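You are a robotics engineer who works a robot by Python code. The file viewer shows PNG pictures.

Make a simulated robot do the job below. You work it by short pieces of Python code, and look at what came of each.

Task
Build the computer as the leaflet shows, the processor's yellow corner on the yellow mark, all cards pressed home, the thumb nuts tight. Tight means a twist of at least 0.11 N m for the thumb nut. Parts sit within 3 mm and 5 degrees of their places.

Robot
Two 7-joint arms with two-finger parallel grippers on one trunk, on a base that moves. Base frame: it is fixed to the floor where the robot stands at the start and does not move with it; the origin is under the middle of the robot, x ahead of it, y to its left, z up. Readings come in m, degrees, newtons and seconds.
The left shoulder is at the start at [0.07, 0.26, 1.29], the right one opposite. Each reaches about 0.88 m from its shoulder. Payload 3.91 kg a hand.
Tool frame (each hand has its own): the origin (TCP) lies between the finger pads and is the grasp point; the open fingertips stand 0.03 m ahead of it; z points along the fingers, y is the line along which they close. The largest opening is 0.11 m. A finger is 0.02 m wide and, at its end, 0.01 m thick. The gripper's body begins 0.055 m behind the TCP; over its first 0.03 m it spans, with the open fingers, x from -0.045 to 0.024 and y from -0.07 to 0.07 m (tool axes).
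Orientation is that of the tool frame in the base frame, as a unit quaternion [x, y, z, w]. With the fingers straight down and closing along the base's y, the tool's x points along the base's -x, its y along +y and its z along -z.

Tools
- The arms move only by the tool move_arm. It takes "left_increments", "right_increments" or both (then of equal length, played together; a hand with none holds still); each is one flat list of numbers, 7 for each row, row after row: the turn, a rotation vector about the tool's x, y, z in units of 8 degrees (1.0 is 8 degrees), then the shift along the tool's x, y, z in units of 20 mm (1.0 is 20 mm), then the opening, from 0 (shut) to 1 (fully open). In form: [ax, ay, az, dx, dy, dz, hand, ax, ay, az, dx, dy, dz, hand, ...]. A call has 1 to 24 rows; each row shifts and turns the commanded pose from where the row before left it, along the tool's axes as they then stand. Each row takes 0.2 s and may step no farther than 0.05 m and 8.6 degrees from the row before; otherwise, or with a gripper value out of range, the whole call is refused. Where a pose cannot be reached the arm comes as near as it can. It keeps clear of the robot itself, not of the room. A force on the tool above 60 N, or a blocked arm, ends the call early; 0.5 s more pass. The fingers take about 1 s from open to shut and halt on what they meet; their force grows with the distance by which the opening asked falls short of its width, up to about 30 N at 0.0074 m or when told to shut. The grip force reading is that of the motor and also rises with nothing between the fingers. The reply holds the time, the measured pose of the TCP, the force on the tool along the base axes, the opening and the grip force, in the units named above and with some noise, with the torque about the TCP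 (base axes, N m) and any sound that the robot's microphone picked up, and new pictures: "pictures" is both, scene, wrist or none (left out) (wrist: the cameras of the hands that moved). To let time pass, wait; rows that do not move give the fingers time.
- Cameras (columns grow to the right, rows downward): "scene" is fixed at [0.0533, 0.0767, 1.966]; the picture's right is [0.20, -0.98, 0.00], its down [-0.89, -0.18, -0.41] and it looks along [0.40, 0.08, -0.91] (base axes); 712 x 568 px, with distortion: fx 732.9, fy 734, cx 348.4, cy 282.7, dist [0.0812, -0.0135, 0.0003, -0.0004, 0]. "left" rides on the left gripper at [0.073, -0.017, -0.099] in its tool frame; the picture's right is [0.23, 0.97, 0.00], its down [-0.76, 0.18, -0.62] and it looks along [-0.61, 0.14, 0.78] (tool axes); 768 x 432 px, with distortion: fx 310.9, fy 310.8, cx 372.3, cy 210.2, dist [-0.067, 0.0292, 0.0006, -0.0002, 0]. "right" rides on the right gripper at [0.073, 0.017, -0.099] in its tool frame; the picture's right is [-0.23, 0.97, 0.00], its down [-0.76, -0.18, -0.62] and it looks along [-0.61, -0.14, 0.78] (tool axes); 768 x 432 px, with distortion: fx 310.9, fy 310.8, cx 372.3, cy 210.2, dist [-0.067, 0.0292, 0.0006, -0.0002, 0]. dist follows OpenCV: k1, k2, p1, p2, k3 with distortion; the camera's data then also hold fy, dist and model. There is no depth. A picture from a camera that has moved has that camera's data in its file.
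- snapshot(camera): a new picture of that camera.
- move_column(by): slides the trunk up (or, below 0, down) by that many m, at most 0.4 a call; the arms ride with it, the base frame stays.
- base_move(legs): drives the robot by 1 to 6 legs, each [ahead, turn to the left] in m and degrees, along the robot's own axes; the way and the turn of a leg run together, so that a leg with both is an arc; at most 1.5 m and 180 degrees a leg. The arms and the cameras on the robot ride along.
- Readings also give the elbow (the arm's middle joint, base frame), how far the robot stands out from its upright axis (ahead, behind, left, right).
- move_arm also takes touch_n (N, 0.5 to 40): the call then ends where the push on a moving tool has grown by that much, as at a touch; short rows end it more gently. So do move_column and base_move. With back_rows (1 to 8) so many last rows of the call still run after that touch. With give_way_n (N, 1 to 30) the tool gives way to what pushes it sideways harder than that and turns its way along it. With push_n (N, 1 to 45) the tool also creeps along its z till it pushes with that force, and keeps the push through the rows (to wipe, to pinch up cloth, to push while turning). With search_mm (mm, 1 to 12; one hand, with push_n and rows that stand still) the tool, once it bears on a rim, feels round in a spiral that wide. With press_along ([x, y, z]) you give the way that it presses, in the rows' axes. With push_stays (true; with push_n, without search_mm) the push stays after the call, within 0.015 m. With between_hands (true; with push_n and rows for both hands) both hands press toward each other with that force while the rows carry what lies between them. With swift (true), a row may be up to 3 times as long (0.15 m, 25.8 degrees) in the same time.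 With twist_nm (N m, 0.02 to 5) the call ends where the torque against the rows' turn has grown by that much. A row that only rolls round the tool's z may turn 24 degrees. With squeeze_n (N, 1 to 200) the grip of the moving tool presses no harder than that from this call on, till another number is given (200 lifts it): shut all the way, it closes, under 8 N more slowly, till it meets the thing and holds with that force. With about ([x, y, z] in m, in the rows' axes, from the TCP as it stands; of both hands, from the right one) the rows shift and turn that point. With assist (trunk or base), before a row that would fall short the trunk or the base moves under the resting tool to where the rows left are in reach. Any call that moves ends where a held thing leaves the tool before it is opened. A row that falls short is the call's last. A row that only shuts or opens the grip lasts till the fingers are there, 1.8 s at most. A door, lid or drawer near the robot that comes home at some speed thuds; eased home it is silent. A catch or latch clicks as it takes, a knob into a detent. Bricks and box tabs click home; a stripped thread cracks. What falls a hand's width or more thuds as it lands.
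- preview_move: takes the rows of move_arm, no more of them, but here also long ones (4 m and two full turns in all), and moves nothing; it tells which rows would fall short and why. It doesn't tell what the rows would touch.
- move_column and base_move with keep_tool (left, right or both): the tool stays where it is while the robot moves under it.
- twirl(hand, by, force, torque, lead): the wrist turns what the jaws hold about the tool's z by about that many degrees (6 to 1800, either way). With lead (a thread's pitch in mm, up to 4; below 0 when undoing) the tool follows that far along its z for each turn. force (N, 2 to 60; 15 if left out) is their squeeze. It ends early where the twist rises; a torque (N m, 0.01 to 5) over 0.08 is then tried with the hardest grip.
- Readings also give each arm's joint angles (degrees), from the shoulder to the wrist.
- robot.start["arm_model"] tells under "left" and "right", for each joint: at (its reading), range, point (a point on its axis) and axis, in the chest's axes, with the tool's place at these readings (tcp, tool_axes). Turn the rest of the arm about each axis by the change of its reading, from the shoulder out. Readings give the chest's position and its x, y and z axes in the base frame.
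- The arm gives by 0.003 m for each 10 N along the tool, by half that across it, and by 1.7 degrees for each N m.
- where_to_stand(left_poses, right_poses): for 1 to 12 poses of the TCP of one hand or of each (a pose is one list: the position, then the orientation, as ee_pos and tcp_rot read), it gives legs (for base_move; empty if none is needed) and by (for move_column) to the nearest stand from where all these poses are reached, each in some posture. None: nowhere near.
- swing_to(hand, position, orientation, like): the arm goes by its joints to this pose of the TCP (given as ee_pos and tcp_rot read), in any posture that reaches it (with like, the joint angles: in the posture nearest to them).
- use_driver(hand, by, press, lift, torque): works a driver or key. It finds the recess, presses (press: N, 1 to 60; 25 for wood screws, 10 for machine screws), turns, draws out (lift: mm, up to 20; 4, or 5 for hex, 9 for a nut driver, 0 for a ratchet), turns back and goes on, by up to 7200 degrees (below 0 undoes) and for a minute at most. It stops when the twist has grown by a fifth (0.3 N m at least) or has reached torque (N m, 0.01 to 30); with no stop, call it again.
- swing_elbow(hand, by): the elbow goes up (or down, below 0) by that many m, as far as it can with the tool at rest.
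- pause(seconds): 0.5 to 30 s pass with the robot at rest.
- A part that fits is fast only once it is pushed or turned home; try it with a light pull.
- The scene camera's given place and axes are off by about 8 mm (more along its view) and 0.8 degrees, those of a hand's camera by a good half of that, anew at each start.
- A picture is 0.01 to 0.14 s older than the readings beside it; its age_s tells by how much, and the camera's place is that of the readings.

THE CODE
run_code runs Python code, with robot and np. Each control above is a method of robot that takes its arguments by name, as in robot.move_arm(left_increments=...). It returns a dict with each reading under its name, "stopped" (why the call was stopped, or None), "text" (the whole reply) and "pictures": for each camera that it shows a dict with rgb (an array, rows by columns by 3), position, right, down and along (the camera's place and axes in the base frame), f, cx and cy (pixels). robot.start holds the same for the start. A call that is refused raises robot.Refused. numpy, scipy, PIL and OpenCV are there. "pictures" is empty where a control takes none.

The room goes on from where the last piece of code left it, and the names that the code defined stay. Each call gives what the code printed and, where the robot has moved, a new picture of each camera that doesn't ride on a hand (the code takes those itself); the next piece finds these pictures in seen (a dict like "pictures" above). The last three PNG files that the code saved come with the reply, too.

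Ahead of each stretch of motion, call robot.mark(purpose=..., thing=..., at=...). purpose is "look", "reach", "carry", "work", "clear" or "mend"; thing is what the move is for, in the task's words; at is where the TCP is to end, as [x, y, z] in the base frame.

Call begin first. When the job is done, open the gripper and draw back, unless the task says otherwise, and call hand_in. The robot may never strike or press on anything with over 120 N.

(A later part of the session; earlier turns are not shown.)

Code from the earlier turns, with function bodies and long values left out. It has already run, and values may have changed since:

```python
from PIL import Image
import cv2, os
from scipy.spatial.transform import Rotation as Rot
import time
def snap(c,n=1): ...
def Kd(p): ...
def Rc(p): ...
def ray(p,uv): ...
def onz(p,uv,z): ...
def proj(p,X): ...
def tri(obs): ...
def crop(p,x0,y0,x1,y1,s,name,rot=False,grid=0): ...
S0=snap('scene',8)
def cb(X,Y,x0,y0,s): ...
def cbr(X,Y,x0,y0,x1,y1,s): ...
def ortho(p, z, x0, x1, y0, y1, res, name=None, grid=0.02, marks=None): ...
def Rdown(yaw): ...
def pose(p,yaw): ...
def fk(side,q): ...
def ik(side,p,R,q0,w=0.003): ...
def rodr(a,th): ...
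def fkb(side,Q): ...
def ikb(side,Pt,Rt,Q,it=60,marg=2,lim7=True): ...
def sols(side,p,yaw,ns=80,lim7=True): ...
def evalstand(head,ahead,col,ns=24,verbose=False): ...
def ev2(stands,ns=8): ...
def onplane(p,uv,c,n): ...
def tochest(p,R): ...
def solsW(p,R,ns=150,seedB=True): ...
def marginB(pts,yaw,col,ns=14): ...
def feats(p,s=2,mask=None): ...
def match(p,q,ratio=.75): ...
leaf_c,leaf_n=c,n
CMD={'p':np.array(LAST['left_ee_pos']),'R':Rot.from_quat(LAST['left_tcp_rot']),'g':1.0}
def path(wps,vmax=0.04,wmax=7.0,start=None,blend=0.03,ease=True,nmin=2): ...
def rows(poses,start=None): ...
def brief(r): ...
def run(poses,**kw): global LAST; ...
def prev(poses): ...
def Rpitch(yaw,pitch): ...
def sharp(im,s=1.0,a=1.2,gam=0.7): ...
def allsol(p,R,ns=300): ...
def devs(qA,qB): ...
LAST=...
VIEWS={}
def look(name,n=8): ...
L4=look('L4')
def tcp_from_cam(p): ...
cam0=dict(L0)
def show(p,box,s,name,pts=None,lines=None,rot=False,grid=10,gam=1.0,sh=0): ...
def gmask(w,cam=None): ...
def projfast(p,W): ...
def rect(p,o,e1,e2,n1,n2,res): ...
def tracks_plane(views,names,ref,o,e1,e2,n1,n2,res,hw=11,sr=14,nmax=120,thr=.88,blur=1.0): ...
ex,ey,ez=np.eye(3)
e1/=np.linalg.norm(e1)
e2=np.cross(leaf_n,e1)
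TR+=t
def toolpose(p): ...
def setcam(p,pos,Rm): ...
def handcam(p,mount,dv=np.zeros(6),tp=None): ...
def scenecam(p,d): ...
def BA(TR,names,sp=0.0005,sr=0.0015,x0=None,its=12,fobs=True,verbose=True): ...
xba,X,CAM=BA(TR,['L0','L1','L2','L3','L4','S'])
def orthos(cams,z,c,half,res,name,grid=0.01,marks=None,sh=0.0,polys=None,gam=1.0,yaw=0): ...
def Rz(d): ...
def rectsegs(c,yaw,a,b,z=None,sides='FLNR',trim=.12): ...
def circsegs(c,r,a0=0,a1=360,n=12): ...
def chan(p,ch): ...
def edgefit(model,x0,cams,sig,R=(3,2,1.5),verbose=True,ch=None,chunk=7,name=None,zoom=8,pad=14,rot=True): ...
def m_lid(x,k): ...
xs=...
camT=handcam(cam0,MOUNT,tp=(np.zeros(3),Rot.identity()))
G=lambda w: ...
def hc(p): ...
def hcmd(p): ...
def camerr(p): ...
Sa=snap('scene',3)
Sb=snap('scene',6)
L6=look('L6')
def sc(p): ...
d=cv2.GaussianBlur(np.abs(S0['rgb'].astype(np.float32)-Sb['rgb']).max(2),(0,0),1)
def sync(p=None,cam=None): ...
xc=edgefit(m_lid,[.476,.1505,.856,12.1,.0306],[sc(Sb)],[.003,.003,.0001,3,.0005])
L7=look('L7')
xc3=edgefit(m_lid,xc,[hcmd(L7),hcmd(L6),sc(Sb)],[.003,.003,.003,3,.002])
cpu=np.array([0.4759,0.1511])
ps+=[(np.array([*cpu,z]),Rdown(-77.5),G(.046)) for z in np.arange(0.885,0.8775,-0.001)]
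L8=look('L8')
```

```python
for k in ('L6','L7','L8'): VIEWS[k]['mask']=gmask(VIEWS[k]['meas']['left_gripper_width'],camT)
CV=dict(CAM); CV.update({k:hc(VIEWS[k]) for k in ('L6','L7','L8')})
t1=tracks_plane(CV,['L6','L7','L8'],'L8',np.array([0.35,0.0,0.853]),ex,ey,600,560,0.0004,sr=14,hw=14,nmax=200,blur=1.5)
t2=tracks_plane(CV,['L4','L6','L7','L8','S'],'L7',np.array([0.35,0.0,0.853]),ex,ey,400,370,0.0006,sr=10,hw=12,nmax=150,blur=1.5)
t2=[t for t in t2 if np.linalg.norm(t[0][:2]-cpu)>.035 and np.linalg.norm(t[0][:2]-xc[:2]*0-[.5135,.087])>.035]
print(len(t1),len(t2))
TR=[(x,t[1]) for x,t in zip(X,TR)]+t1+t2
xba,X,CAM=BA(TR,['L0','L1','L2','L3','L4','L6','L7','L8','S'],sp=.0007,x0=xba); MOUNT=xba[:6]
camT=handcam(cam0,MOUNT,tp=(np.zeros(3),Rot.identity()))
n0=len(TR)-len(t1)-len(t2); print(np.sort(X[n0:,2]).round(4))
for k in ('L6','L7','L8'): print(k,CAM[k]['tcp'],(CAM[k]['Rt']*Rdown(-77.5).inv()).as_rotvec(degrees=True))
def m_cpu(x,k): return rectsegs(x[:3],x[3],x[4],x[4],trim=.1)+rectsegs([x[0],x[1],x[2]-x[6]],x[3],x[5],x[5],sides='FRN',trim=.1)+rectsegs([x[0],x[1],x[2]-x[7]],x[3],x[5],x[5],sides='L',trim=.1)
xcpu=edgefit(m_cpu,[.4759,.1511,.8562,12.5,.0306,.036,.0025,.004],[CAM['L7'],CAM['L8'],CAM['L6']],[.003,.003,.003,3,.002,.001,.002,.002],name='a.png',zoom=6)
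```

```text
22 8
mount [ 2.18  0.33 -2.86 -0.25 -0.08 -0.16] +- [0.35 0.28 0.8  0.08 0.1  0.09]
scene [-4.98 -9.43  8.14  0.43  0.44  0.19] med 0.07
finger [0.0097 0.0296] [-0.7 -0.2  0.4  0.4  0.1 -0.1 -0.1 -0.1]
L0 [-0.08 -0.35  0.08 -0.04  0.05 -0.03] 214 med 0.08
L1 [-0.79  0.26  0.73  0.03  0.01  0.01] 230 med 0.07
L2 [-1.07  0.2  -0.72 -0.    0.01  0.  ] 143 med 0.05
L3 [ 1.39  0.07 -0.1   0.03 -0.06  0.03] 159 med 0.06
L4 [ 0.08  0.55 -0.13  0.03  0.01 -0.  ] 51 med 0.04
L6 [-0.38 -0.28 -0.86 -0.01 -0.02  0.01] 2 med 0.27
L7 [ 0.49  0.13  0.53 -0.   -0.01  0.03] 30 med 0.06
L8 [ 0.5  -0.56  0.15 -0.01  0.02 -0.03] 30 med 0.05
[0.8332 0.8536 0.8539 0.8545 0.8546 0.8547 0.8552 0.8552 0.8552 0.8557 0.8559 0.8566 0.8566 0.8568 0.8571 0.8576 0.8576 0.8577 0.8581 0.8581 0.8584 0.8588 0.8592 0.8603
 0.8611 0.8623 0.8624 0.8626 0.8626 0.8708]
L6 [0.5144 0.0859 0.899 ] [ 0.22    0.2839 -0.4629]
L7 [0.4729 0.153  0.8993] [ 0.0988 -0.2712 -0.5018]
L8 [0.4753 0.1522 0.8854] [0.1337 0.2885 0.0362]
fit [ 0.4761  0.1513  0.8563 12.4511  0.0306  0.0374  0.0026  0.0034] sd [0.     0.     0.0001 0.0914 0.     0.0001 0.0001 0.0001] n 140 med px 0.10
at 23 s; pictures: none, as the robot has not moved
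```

```python
sync(cam=CAM['L8']); cpu=xcpu[:2].copy()
Rg=Rdown(-90+12.45)
ps=[(np.array([*cpu,z]),Rg,G(.046)) for z in (0.884,0.8828,0.882,0.882,0.882,0.882)]
run(ps)
L9=look('L9'); camerr(L9)
def toolfit(model,x0,p,sig,**kw):
    c=dict(camT); c['rgb']=p['rgb']; c['cam']='left'
    # frame: tool turned so that z is up and yaw is measured as at Rdown(-90)
    F=Rdown(-90); c=setcam(c,F.apply(c['position']),F.as_matrix()@Rc(c))
    return edgefit(model,x0,[c],sig,**kw)
def m_cpuF(x,k): return m_cpu(np.r_[x[:4],xcpu[4:]],k)
toolfit(m_cpuF,[0,0,-.029,0],L8,[.003,.003,.003,3]);
toolfit(m_cpuF,[0,0,-.026,0],L9,[.003,.003,.003,3],name='a.png');
```

```text
sync shift mm [-0.59  1.13  7.43] [0.13 0.29 0.04]
t 24.4 pos [0.4764 0.1515 0.8861] err mm [0.3 0.2 4.1] rot err [ 0.16  0.02 -0.11] F [0.3, 3.6, 10.6] T [-0.03, 0.24, -0.05] w 0.0459 gf 0.1
   q [87.8, 48.2, -117.9, 108.8, -62.3, -10.6, 70.1] chest z 1.2881 stopped: None
   | left joints allow a turn about the tool's z of: [240.0, -100.0]
cam-derived tcp err mm [-0.37 -0.75  3.91] rot [ 0.32  0.02 -0.11]
fit [ 0.0007 -0.0011 -0.0289 -0.207 ] sd [0.     0.0001 0.0001 0.1338] n 60 med px 0.09
fit [ 0.0001 -0.0001 -0.0288 -0.0195] sd [0.     0.0001 0.0001 0.1325] n 60 med px 0.09
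at 24 s; pictures: scene, a.png
```

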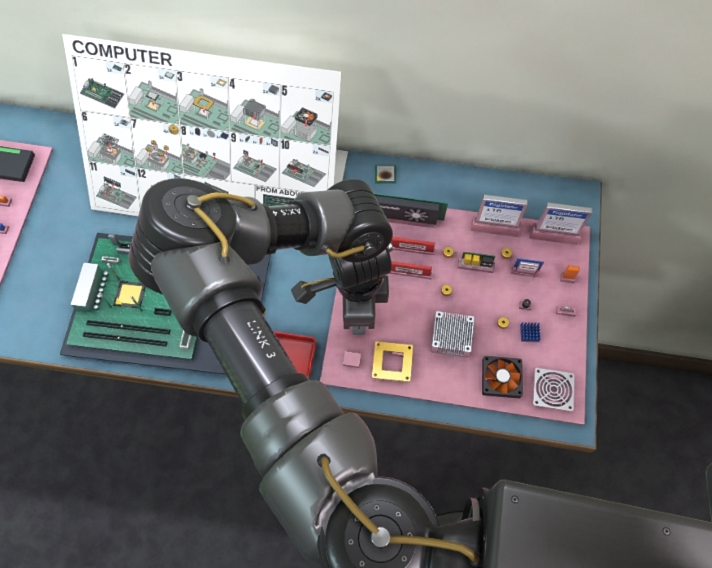

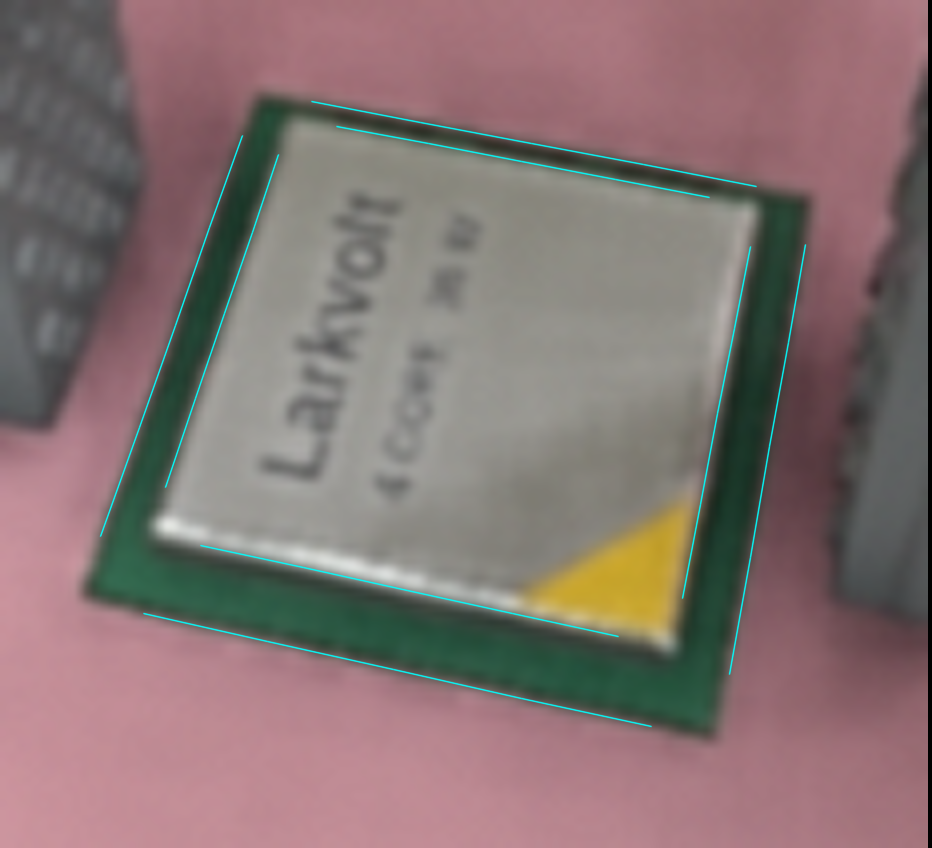

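```python
w=0.046/2
T=np.array([[sx*.0097,sy*w,.0296] for sy in (1,-1) for sx in (1,-1)])
uv=proj(camT,T); print(uv)
show(L9,(290,105,450,215),9,'a.png',uv,sh=1.5,rot=True,gam=.8)
tt=[t for t in TR[n0:]]
pts=[t[1]['L7'] for t in tt if 'L7' in t[1]]
c=show(L7,(100,0,668,280),2.5,None,pts,rot=True,grid=0)
for x_,t in zip(X[n0:],tt):
    if 'L7' in t[1]:
        u=t[1]['L7']; cv2.putText(c,'%.1f(%d)'%(x_[2]*1000-800,len(t[1])),(int((668-u[0])*2.5)+3,int((280-u[1])*2.5)),0,.45,(0,0,255),1)
Image.fromarray(c).save('b.png')
```

```text
[[420.3585 156.5267]
 [408.2354 188.9165]
 [324.6924 136.2067]
 [319.2054 171.511 ]]
at 24 s; pictures: a.png, b.png
```

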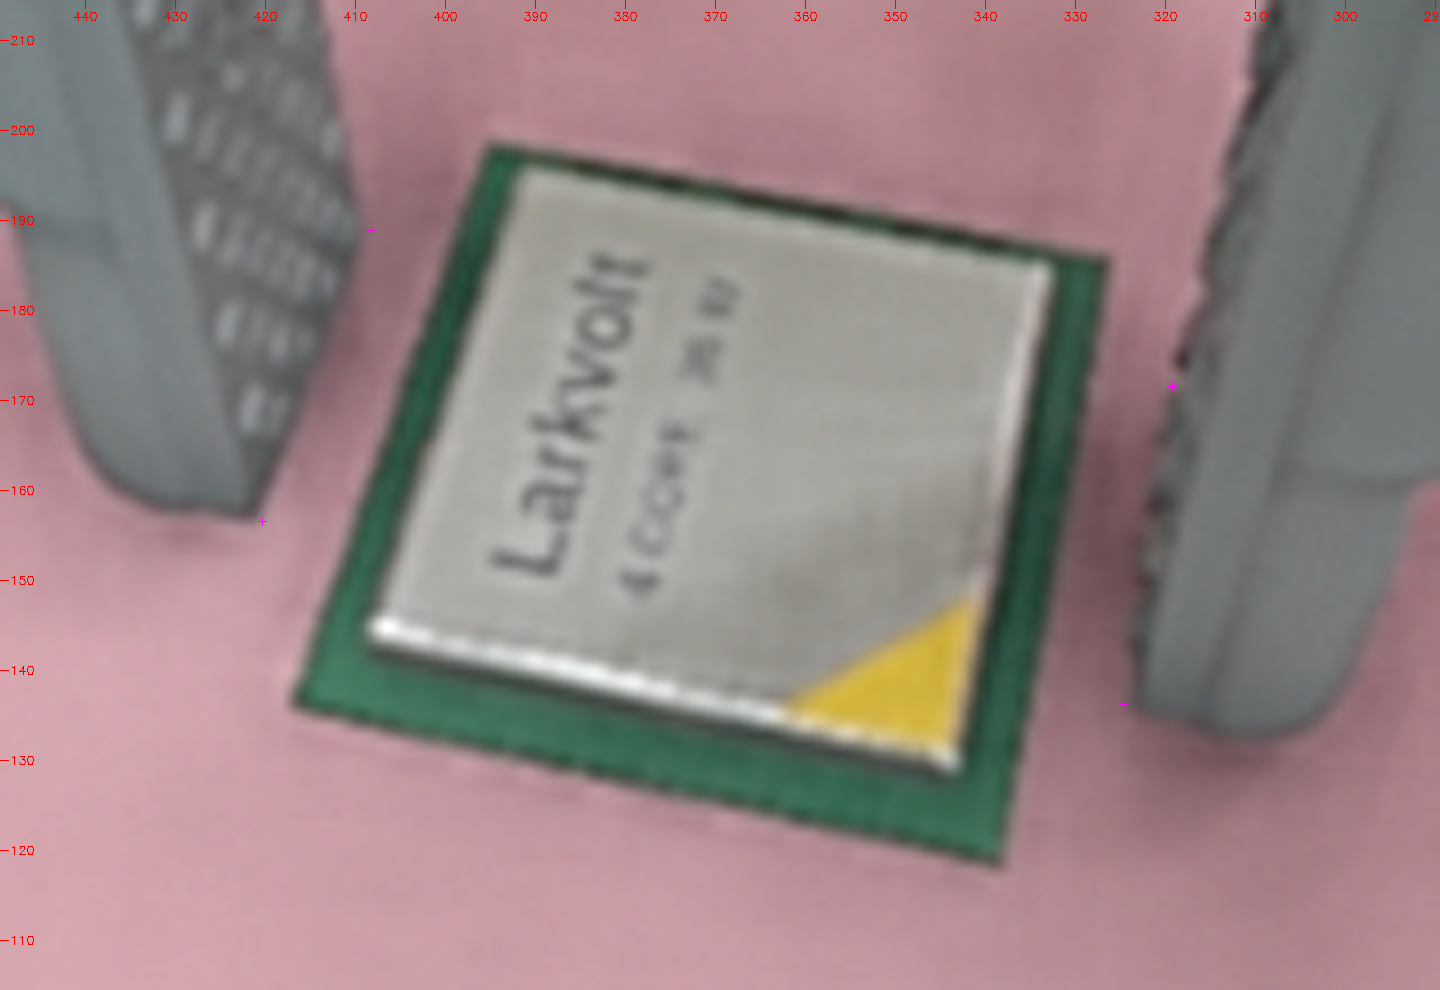

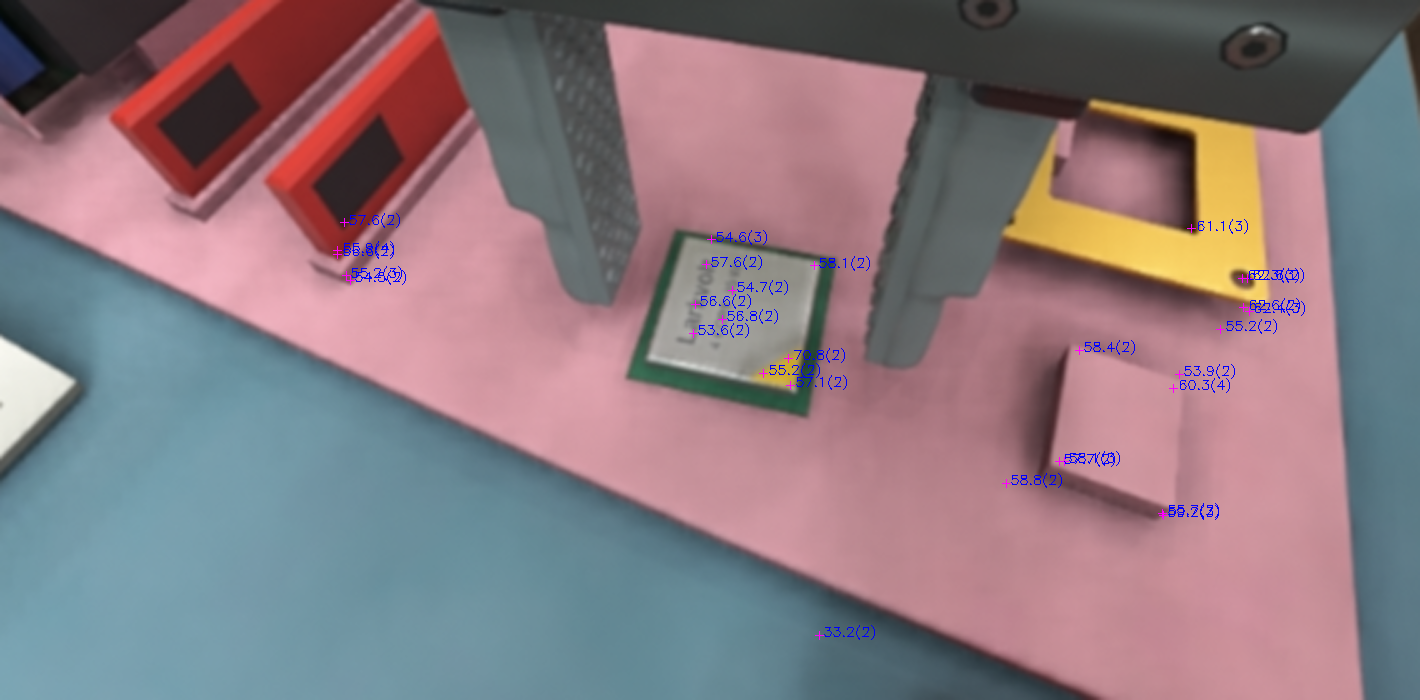

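```python
robot.mark(purpose='reach',thing='processor',at=[cpu[0],cpu[1],0.885])
ps=[(np.array([*cpu,0.8838]),Rg,G(.044)),(np.array([*cpu,0.885]),Rg,G(.041)),(np.array([*cpu,0.885]),Rg,0.0),(np.array([*cpu,0.885]),Rg,0.0),(np.array([*cpu,0.885]),Rg,0.0)]
run(ps,squeeze_n=18)
L10=look('L10'); camerr(L10)
toolfit(m_cpuF,[0,0,-.0288,0],L10,[.003,.003,.003,3],name='a.png');
```

```text
t 26.3 pos [0.475  0.1507 0.8852] err mm [-1.1 -0.6  0.2] rot err [-0.23 -0.11  0.05] F [-2.3, -0.1, 2.4] T [0.0, 0.16, 0.01] w 0.0369 gf 16.3
   q [87.7, 48.5, -117.8, 109.2, -62.1, -10.8, 70.1] chest z 1.2881 stopped: None
   | left joints allow a turn about the tool's z of: [240.0, -100.0]
cam-derived tcp err mm [-1.94  0.55  1.16] rot [ 0.11 -0.16 -0.02]
fit [ 0.0003  0.0008 -0.0291  0.2669] sd [0.     0.0001 0.0002 0.1374] n 60 med px 0.08
at 26 s; pictures: scene, a.png
```

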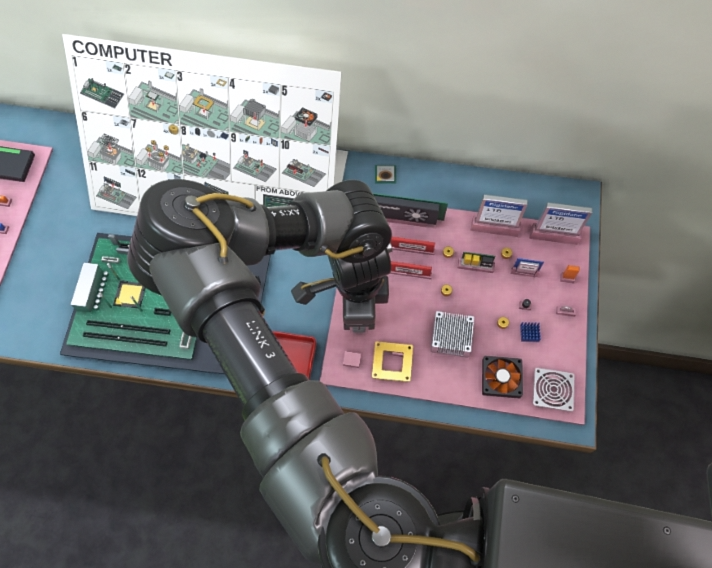

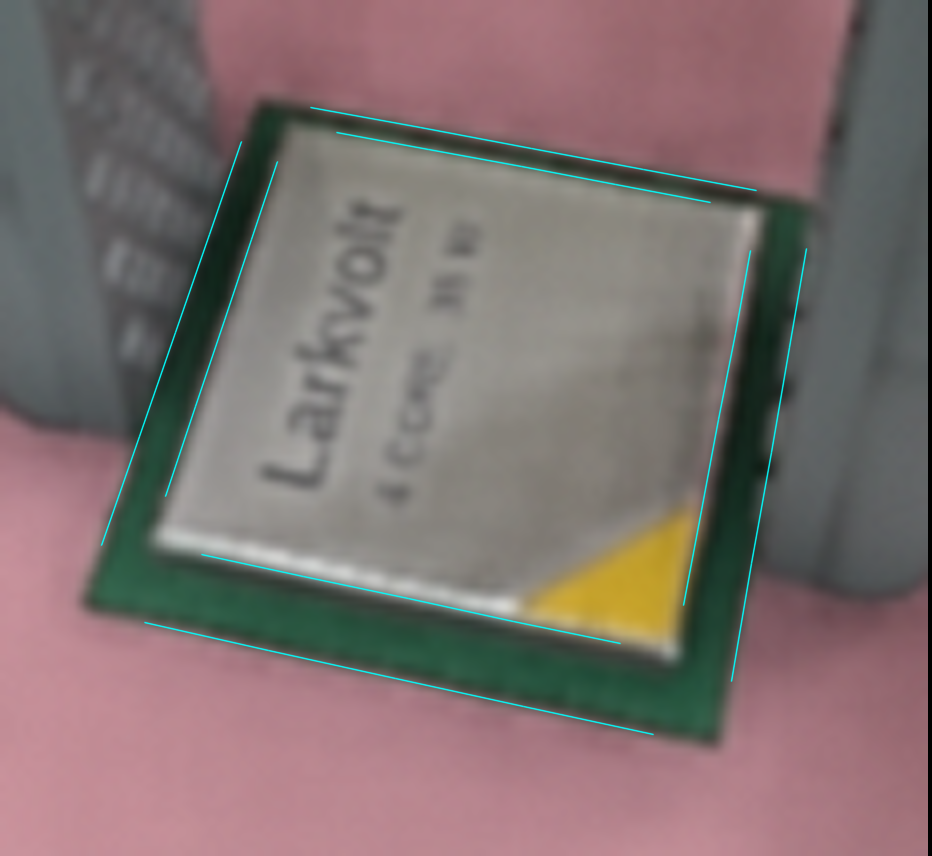

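```python
ims=[]
for p,w in ((L4,.1096),(L9,.0459),(L10,.0369)):
    T=np.array([[.0097,sy*w/2,.0296] for sy in (1,-1)]); uv=proj(camT,T); print(w,uv)
    ims.append(np.vstack([show(p,(int(u[0])-14,int(u[1])-10,int(u[0])+14,int(u[1])+18),17,None,u,sh=1.5,grid=5,gam=.8) for u in uv]))
Image.fromarray(np.hstack(ims)).save('a.png')
```

```text
0.1096 [[480.98   169.8374]
 [254.1015 121.7199]]
0.0459 [[420.2594 156.5052]
 [324.8009 136.2292]]
0.0369 [[411.2964 154.5651]
 [334.5263 138.2565]]
at 26 s; pictures: a.png
```

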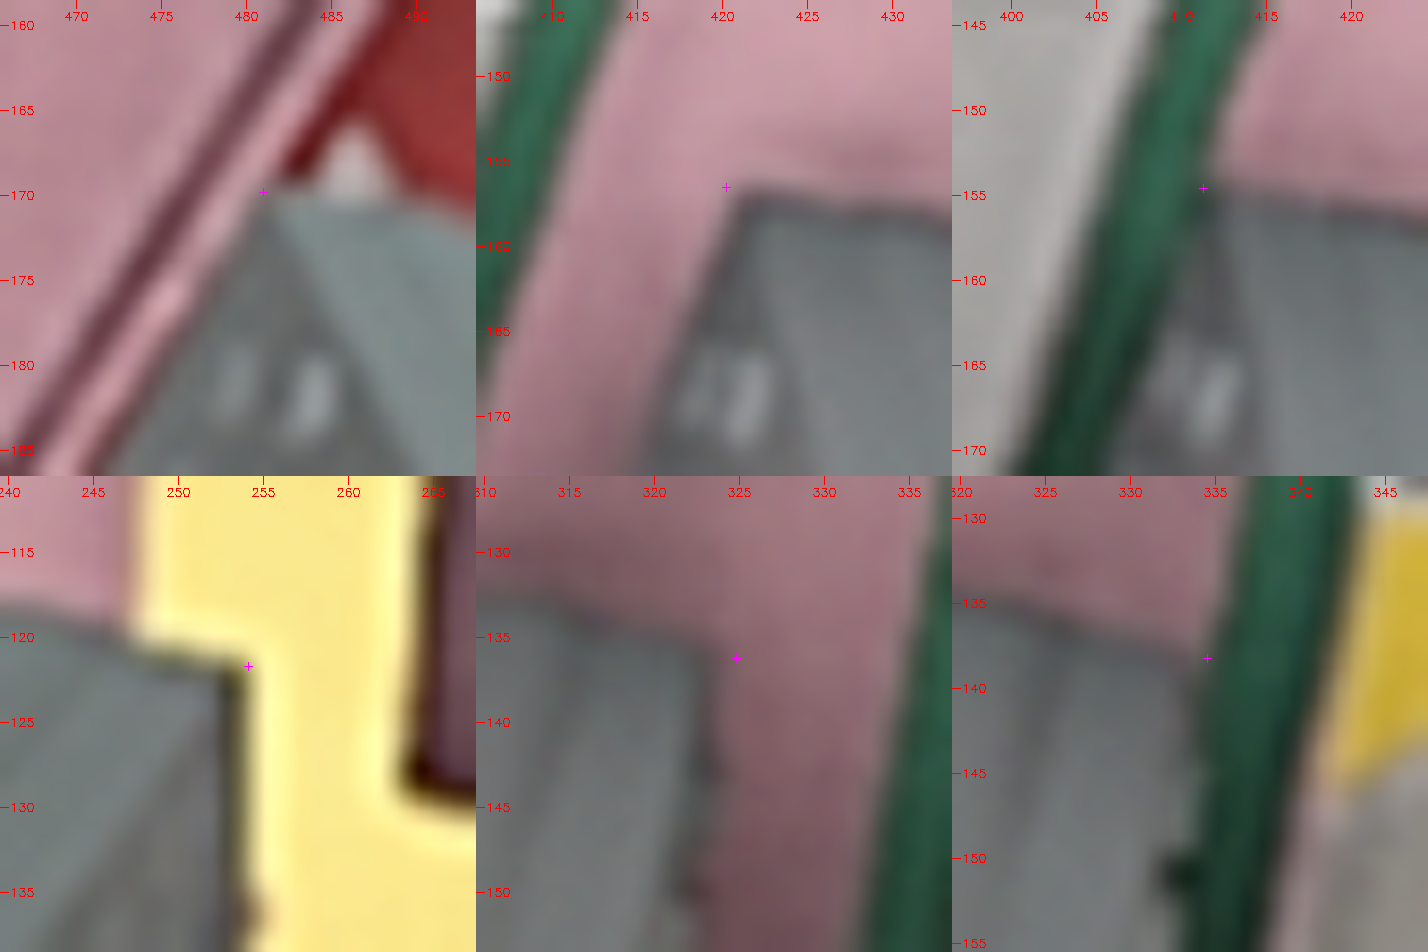

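```python
dl=0.0008
FOBS=[((1,.0548+dl),(481.3,169.0)),((-1,.0548+dl),(464.7,199.8)),((1,-.0548-dl),(254.3,121.6)),((-1,-.0548-dl),(254.0,159.0)),
      ((1,.02295+dl),(420.9,156.3)),((1,-.02295-dl),(323.7,135.4)),((-1,.02295+dl),(409.6,188.7))]
TR=[(x,t[1]) for x,t in zip(X,TR)]
NAMES=['L0','L1','L2','L3','L4','L6','L7','L8','S']
xba,X,CAM=BA(TR,NAMES,sp=.0007,x0=xba); MOUNT=xba[:6]
camT=handcam(cam0,MOUNT,tp=(np.zeros(3),Rot.identity()))
xcpu=edgefit(m_cpu,xcpu+np.r_[0,0,.001,0,0,0,0,0],[CAM['L7'],CAM['L8'],CAM['L6']],[.003,.003,.003,3,.002,.001,.002,.002])
xin=toolfit(m_cpuF,[0,0,-.0278,0],L10,[.003,.003,.003,3])
xs=edgefit(m_lid,xs,[CAM['L3'],CAM['L1'],CAM['S']],[.003,.003,.003,3,.002])
print(CAM['L8']['tcp'])
orthos([CAM['L3'],CAM['L1'],CAM['S']],0.866,(0.44,0.46),(0.115,0.16),0.0006,'a.png',grid=.02,sh=1)
```

```text
mount [ 3.1   0.05 -4.07 -0.28 -0.1  -0.15] +- [0.34 0.27 0.8  0.07 0.11 0.09]
scene [-6.06 -9.9   8.81  0.47  0.43  0.18] med 0.07
finger [0.0099 0.0303] [-0.2  0.3  0.5  0.1 -0.3 -0.4 -0.2 -0.3  0.4 -0.1  0.1  0.1 -0.6  0. ]
L0 [-0.06 -0.16 -0.   -0.04  0.04 -0.01] 214 med 0.08
L1 [-0.75  0.48  0.47  0.04  0.    0.03] 230 med 0.07
L2 [-0.51  0.44 -0.18  0.   -0.01 -0.  ] 143 med 0.05
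L3 [ 1.47  0.24 -0.16  0.03 -0.06  0.04] 159 med 0.06
L4 [-0.35  0.21 -0.4   0.01  0.04 -0.01] 51 med 0.04
L6 [ 0.03  0.01 -0.03  0.   -0.   -0.  ] 2 med 1.31
L7 [ 0.17 -0.25  0.19 -0.   -0.01  0.03] 30 med 0.04
L8 [ 0.18 -0.94 -0.18 -0.01  0.01 -0.03] 30 med 0.04
fit [ 0.4755  0.1516  0.857  12.3573  0.0307  0.0374  0.0025  0.0036] sd [0.     0.     0.0001 0.089  0.     0.0001 0.0001 0.0001] n 140 med px 0.09
fit [ 0.      0.0006 -0.0273  0.05  ] sd [0.0001 0.0001 0.0002 0.1948] n 52 med px 0.28
fit [0.4323 0.522  0.8697 4.5591 0.0327] sd [0.0001 0.0001 0.0003 0.4626 0.0001] n 33 med px 0.08
[0.475  0.1519 0.8851]
at 26 s; pictures: a.png
```

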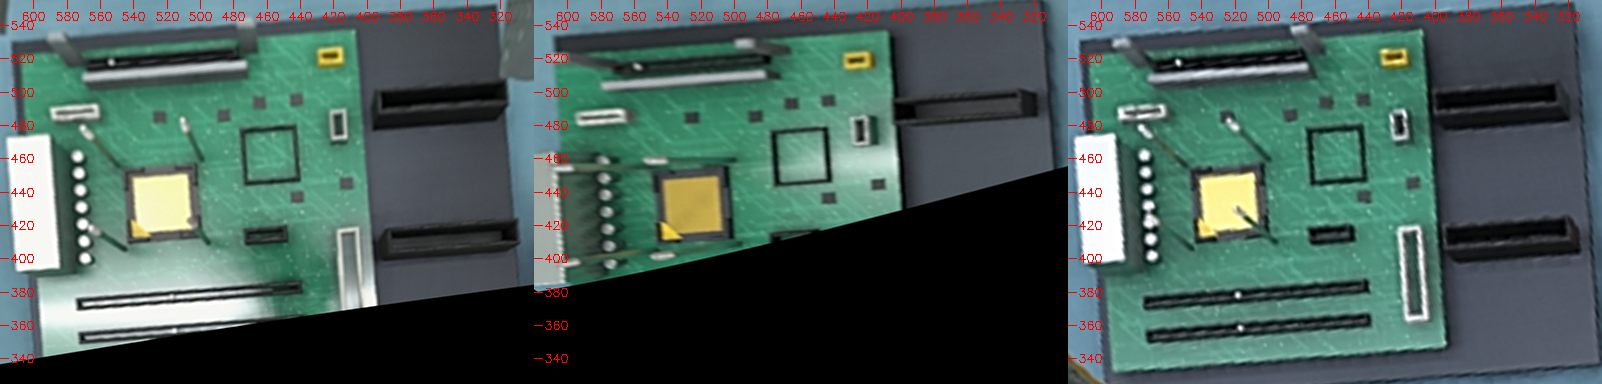

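```python
def path(wps,vmax=0.04,wmax=7.0,start=None,blend=0.03,ease=True,nmin=2,head=(.3,.7),tail=(.7,.4,.15)):
    s0=start or CMD; W=[(np.array(s0['p'],float),s0['R'],s0['g'])]
    for w in wps: W.append((np.array(w[0],float),w[1] if w[1] is not None else W[-1][1],w[2] if w[2] is not None else W[-1][2]))
    L=[max(np.linalg.norm(b[0]-a[0])/vmax,np.degrees((a[1].inv()*b[1]).magnitude())/wmax,1e-6) for a,b in zip(W,W[1:])]
    cum=np.r_[0,np.cumsum(L)]
    def at(s):
        s=min(max(s,0),cum[-1]); i=min(np.searchsorted(cum,s,'right')-1,len(L)-1); u=(s-cum[i])/L[i]; a,b=W[i],W[i+1]
        return a[0]+u*(b[0]-a[0]),a[1]*Rot.from_rotvec((a[1].inv()*b[1]).as_rotvec()*u),a[2]+u*(b[2]-a[2])
    T=cum[-1]
    if ease and T>1.5:
        n=max(0,int(np.ceil(T-sum(head)-sum(tail)))); w=np.r_[head,np.ones(n),tail]
    else: w=np.ones(max(nmin,int(np.ceil(T))))
    ss=np.cumsum(w)/w.sum()*T; out=[]
    for s in ss:
        p,R,g=at(s); h=min(blend/vmax,s,T-s)
        if h>1e-6 and len(W)>2: p=np.mean([at(s+k*h)[0] for k in np.linspace(-1,1,7)],0)
        out.append((p,R,g))
    return out
BY=4.4; Rb_=Rdown(-90+BY)
tgt=np.array([xs[0],xs[1]-0.0006,0.975])
ps=path([((cpu[0],cpu[1],0.93),None,0),((0.465,0.24,0.98),None,0),((0.436,0.47,0.985),Rb_,0),(tgt,Rb_,0)],vmax=.04)
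r=prev(ps)
if 'every row' in r['text']:
    robot.mark(purpose='carry',thing='processor',at=[xs[0],xs[1],0.9])
    run(ps)
    L11=look('L11'); camerr(L11)
    toolfit(m_cpuF,xin,L11,[.003,.003,.003,3])
    crop(L11,100,0,668,300,2.5,'a.png',rot=True)
```

```text
14 rows: every row is in reach
t 29.6 pos [0.4333 0.522  0.9743] err mm [ 1.   0.6 -0.7] rot err [-0.07 -0.25  0.06] F [0.7, 0.8, -0.1] T [-0.01, 0.03, -0.01] w 0.0367 gf 16.1
   q [102.0, 73.9, -122.9, 62.2, -72.3, 12.8, -6.9] chest z 1.2903 stopped: None
   | left joints allow a turn about the tool's z of: [170.0, -180.0]
cam-derived tcp err mm [ 0.21  0.35 -2.63] rot [ 0.05 -0.08  0.04]
fit [ 0.0003  0.0012 -0.0286  0.1922] sd [0.     0.0001 0.0002 0.1502] n 58 med px 0.12
at 30 s; pictures: scene, a.png
```

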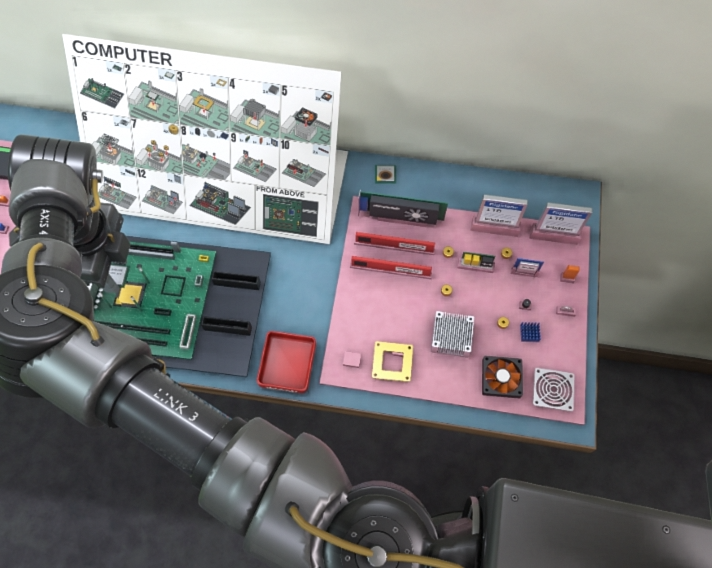

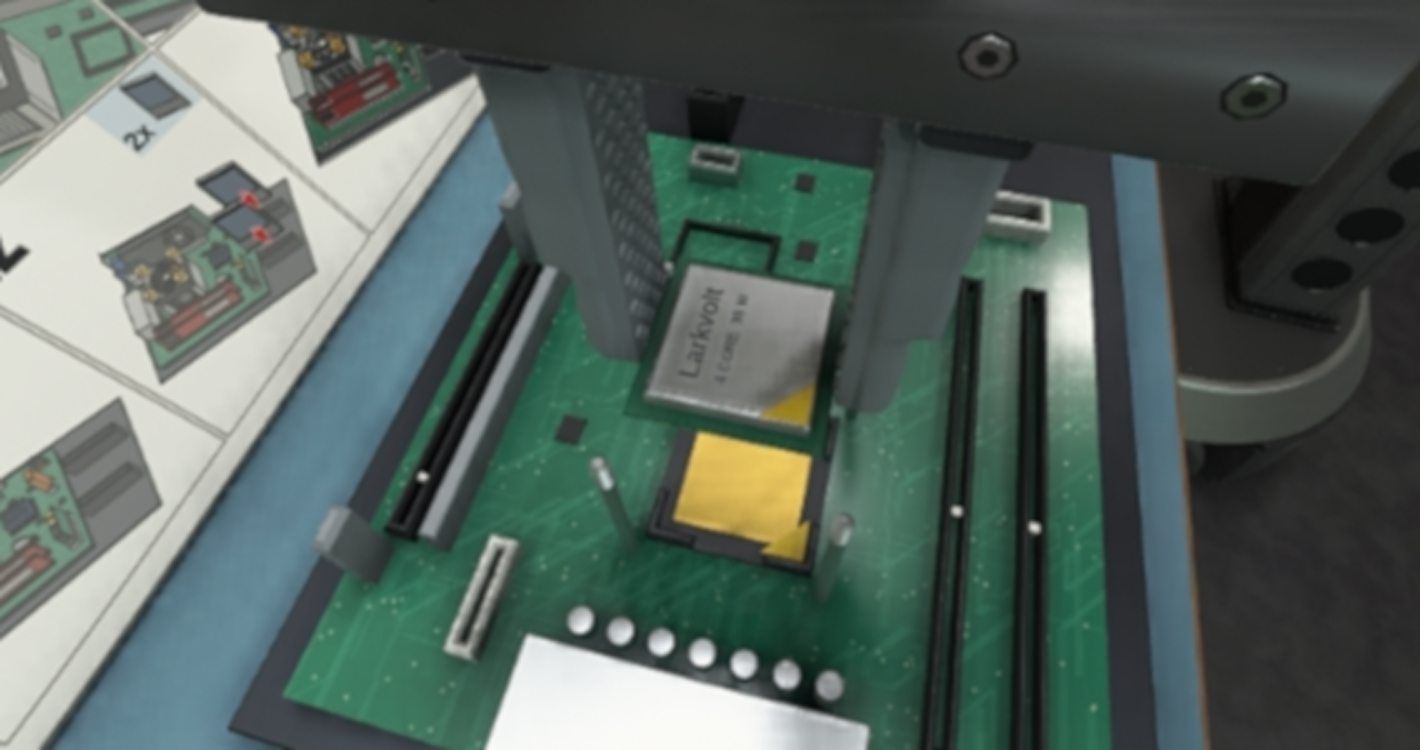

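```python
def addmask(k,held=None):
    p=VIEWS[k]; m=gmask(p['meas']['left_gripper_width'],camT)
    if held is not None:
        (xa,xb),(ya,yb),(za,zb)=held
        cv2.fillConvexPoly(m,cv2.convexHull(proj(camT,[[x,y,z] for x in(xa,xb) for y in (ya,yb) for z in (za,zb)]).astype(np.int32)),0)
    p['mask']=m
addmask('L11',((-.022,.022),(-.022,.022),(.025,.033)))
CV=dict(CAM); CV['L11']=hc(L11)
t1=tracks_plane(CV,['L11','L3','L0','L1','S'],'L11',np.array([0.33,0.3,0.867]),ex,ey,400,550,0.0006,sr=10,hw=11,nmax=200,blur=1.5,thr=.85)
t2=tracks_plane(CV,['L11','L2','L3','L0'],'L11',leaf_c-0.23*e1-0.11*e2,e1,e2,400,200,0.0008,sr=12,blur=1.3,nmax=60)
print(len(t1),len(t2))
TR=[(x,t[1]) for x,t in zip(X,TR)]+t1+t2; NAMES+=['L11']
xba,X,CAM=BA(TR,NAMES,sp=.0007,x0=xba); MOUNT=xba[:6]; camT=handcam(cam0,MOUNT,tp=(np.zeros(3),Rot.identity()))
print(CAM['L11']['tcp'])
show(L11,(320,50,440,135),12,'a.png',rot=True,sh=1.5,gam=.6)
orthos([CAM['L11'],CAM['L3']],0.8697,(0.432,0.522),0.035,0.0001,'b.png',sh=1.5,gam=.6)
```

```text
20 51
mount [ 3.17  0.01 -4.07 -0.3  -0.12 -0.15] +- [0.28 0.24 0.76 0.07 0.08 0.08]
scene [ -6.02 -10.31   8.47   0.49   0.42   0.19] med 0.08
finger [0.0099 0.0303] [-0.2  0.3  0.4  0.1 -0.3 -0.4 -0.1 -0.3  0.4 -0.1  0.1  0.1 -0.6  0. ]
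L0 [-0.09 -0.2  -0.05 -0.05  0.05 -0.02] 269 med 0.08
L1 [-0.79  0.41  0.39  0.04  0.01  0.03] 240 med 0.07
L2 [-0.52  0.37 -0.15  0.01 -0.01 -0.01] 149 med 0.05
L3 [ 1.46  0.19 -0.27  0.02 -0.06  0.03] 206 med 0.07
L4 [-0.36  0.22 -0.45  0.02  0.04 -0.01] 51 med 0.04
L6 [ 0.02  0.01 -0.03  0.   -0.   -0.  ] 2 med 1.15
L7 [ 0.18 -0.27  0.18 -0.   -0.01  0.03] 30 med 0.04
L8 [ 0.2  -0.96 -0.18 -0.01  0.01 -0.03] 30 med 0.04
L11 [ 0.18  0.22  0.26 -0.02 -0.02  0.02] 71 med 0.03
[0.4327 0.5219 0.9726]
at 30 s; pictures: a.png, b.png
```

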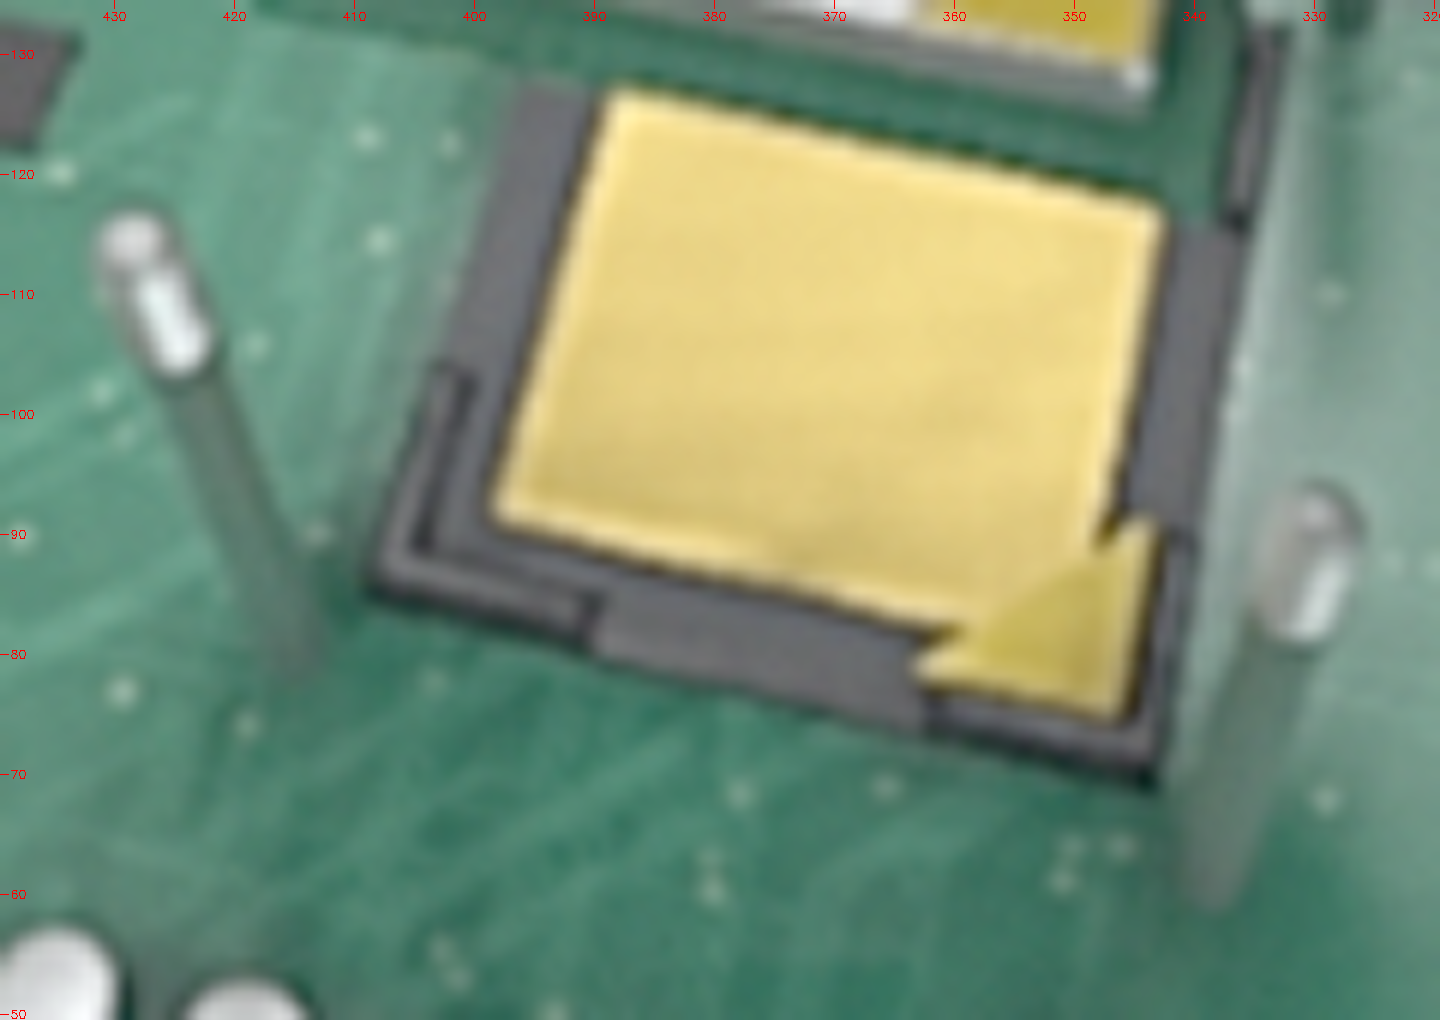

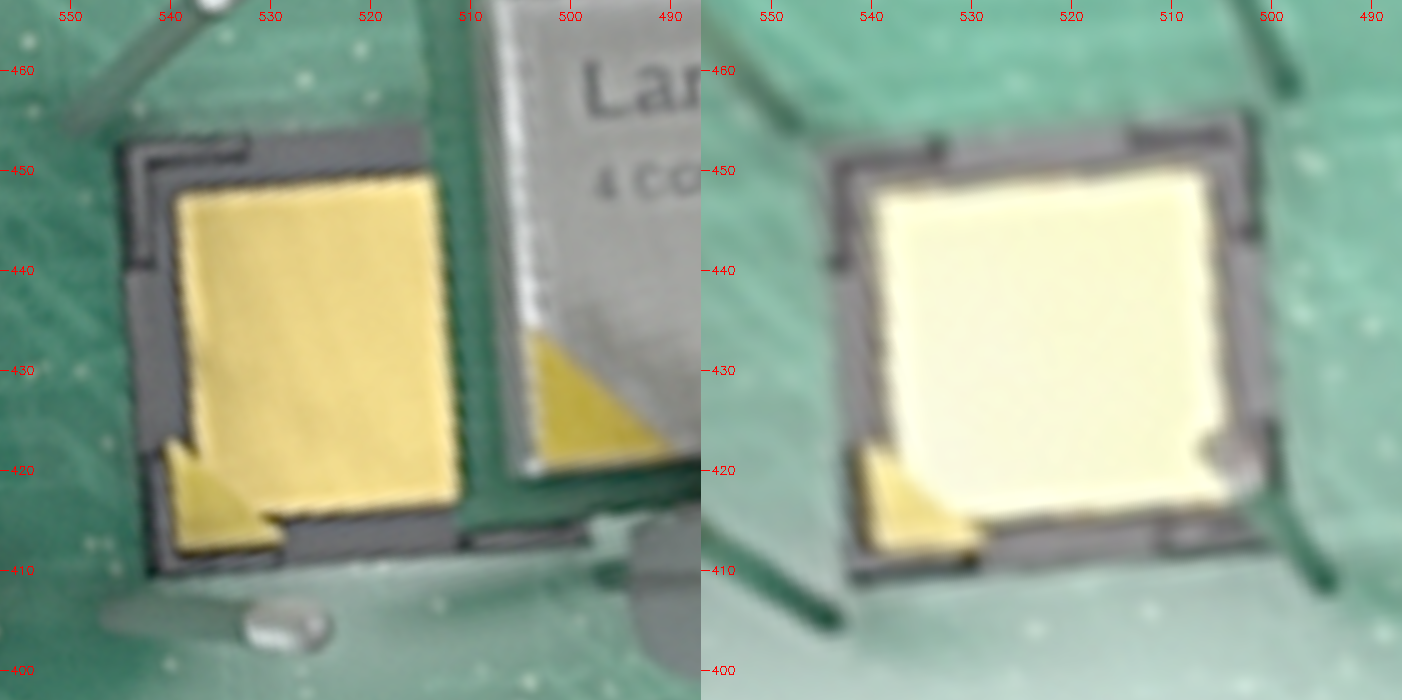

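```python
def m_lidF(x,k): return rectsegs(x[:3],x[3],xcpu[4],xcpu[4],trim=.1)
a=toolfit(m_cpuF,[.0003,.0012,-.0281,.2],L10,[.003,.003,.003,3])
b=toolfit(m_lidF,a,L10,[.003,.003,.00001,3]); c=toolfit(m_lidF,a,L11,[.003,.003,.00001,3],name='a.png')
def m_gold(x,k):
    if k==0: return rectsegs(x[:3],x[3],x[4],x[4],trim=.25,sides='FLN')
    return rectsegs(x[:3],x[3],x[4],x[4],trim=.2)
xs=edgefit(m_gold,xs,[CAM['L11'],CAM['L3'],CAM['L1'],CAM['S']],[.003,.003,.003,3,.002])
# board yaw from the two long memory slots and the board's edges
orthos([CAM['L11']],0.874,(0.44,0.51),(0.11,0.11),0.0002,'b.png',sh=1.5,gam=.6)
```

```text
fit [ 0.0001  0.0016 -0.0281  0.2494] sd [0.     0.0001 0.0002 0.1357] n 60 med px 0.07
fit [-0.0001  0.0016 -0.0281  0.2346] sd [0.0001 0.     0.     0.2299] n 27 med px 0.07
fit [ 0.0002  0.0015 -0.0281  0.3011] sd [0.0001 0.     0.     0.2661] n 27 med px 0.22
fit [0.4324 0.5219 0.8699 4.4631 0.0326] sd [0.0001 0.0001 0.0001 0.509  0.0001] n 39 med px 0.08
at 30 s; pictures: a.png, b.png
```

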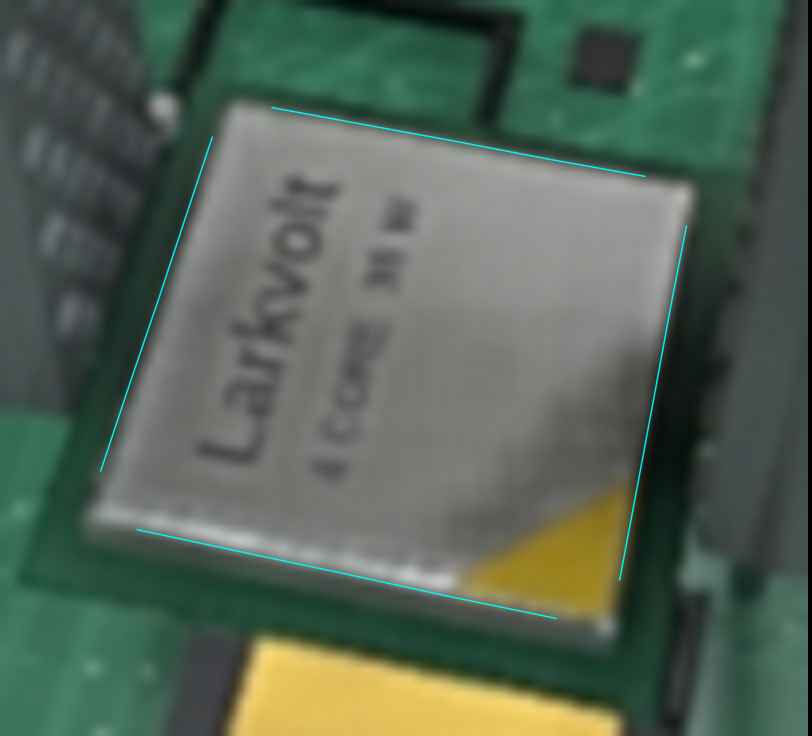

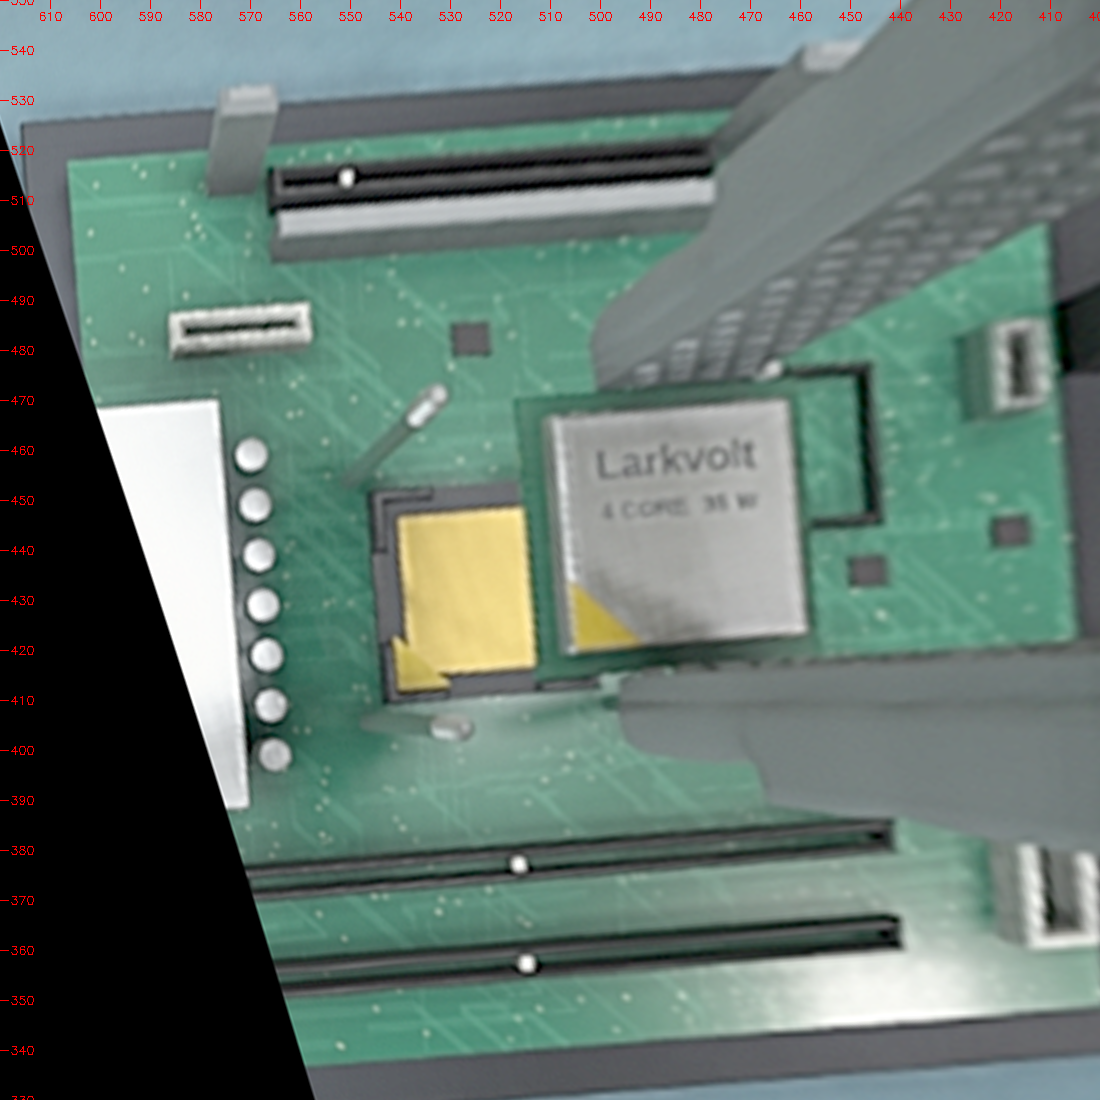

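```python
SOCK=np.array([0.4324,0.5219,0.8699])
Rp=Rdown(-90+BY-0.25); tp=np.array([0.4325,0.52035,0.910])
run(path([(tp,Rp,0)],vmax=.02))
L12=look('L12'); camerr(L12)
def localize(k,refs,held=None,planes=None,verbose=False,sr=10,res=0.0006):
    """match view k to mapped views, adjust, return its camera"""
    global TR,NAMES,xba,X,CAM,MOUNT,camT
    addmask(k,held); CV=dict(CAM); CV[k]=hc(VIEWS[k]); new=[]
    for (o,n1,n2) in planes or [(np.array([0.33,0.3,0.867]),0.22,0.32)]:
        new+=tracks_plane(CV,[k]+refs,k,o,ex,ey,int(n1/res),int(n2/res),res,sr=sr,hw=11,nmax=150,blur=1.3,thr=.85)
    TR=[(x,t[1]) for x,t in zip(X,TR)]+new; NAMES=NAMES+[k]*(k not in NAMES)
    xba,X,CAM=BA(TR,NAMES,sp=.0006,x0=xba,verbose=verbose,its=9); MOUNT=xba[:6]; camT=handcam(cam0,MOUNT,tp=(np.zeros(3),Rot.identity()))
    c=CAM[k]; print(k,len(new),'tracks; tcp',c['tcp'],'err to cmd',((c['tcp']-VIEWS[k]['cmd']['p'])*1000).round(2),(c['Rt']*VIEWS[k]['cmd']['R'].inv()).as_rotvec(degrees=True).round(2),'mount',(MOUNT[:3]*1000).round(2)); return c
c=localize('L12',['L11','L3'],((-.022,.022),(-.022,.022),(.025,.033)))
crop(L12,250,60,530,260,5,'a.png',rot=True)
```

```text
t 31.6 pos [0.4333 0.5194 0.909 ] err mm [ 0.8 -1.  -1. ] rot err [-0.08 -0.08 -0.02] F [-0.5, 0.5, 0.3] T [0.04, 0.02, -0.01] w 0.0367 gf 16.6
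   q [89.8, 71.4, -122.2, 59.8, -61.2, 15.7, -4.1] chest z 1.2903 stopped: None
   | left joints allow a turn about the tool's z of: [170.0, -190.0]
cam-derived tcp err mm [ 0.36 -0.67 -2.09] rot [ 0.12 -0.16 -0.12]
L12 27 tracks; tcp [0.4324 0.5201 0.9079] err to cmd [-0.12 -0.21 -2.09] [ 0.13 -0.16 -0.07] mount [ 3.19 -0.07 -4.24]
at 32 s; pictures: scene, a.png
```

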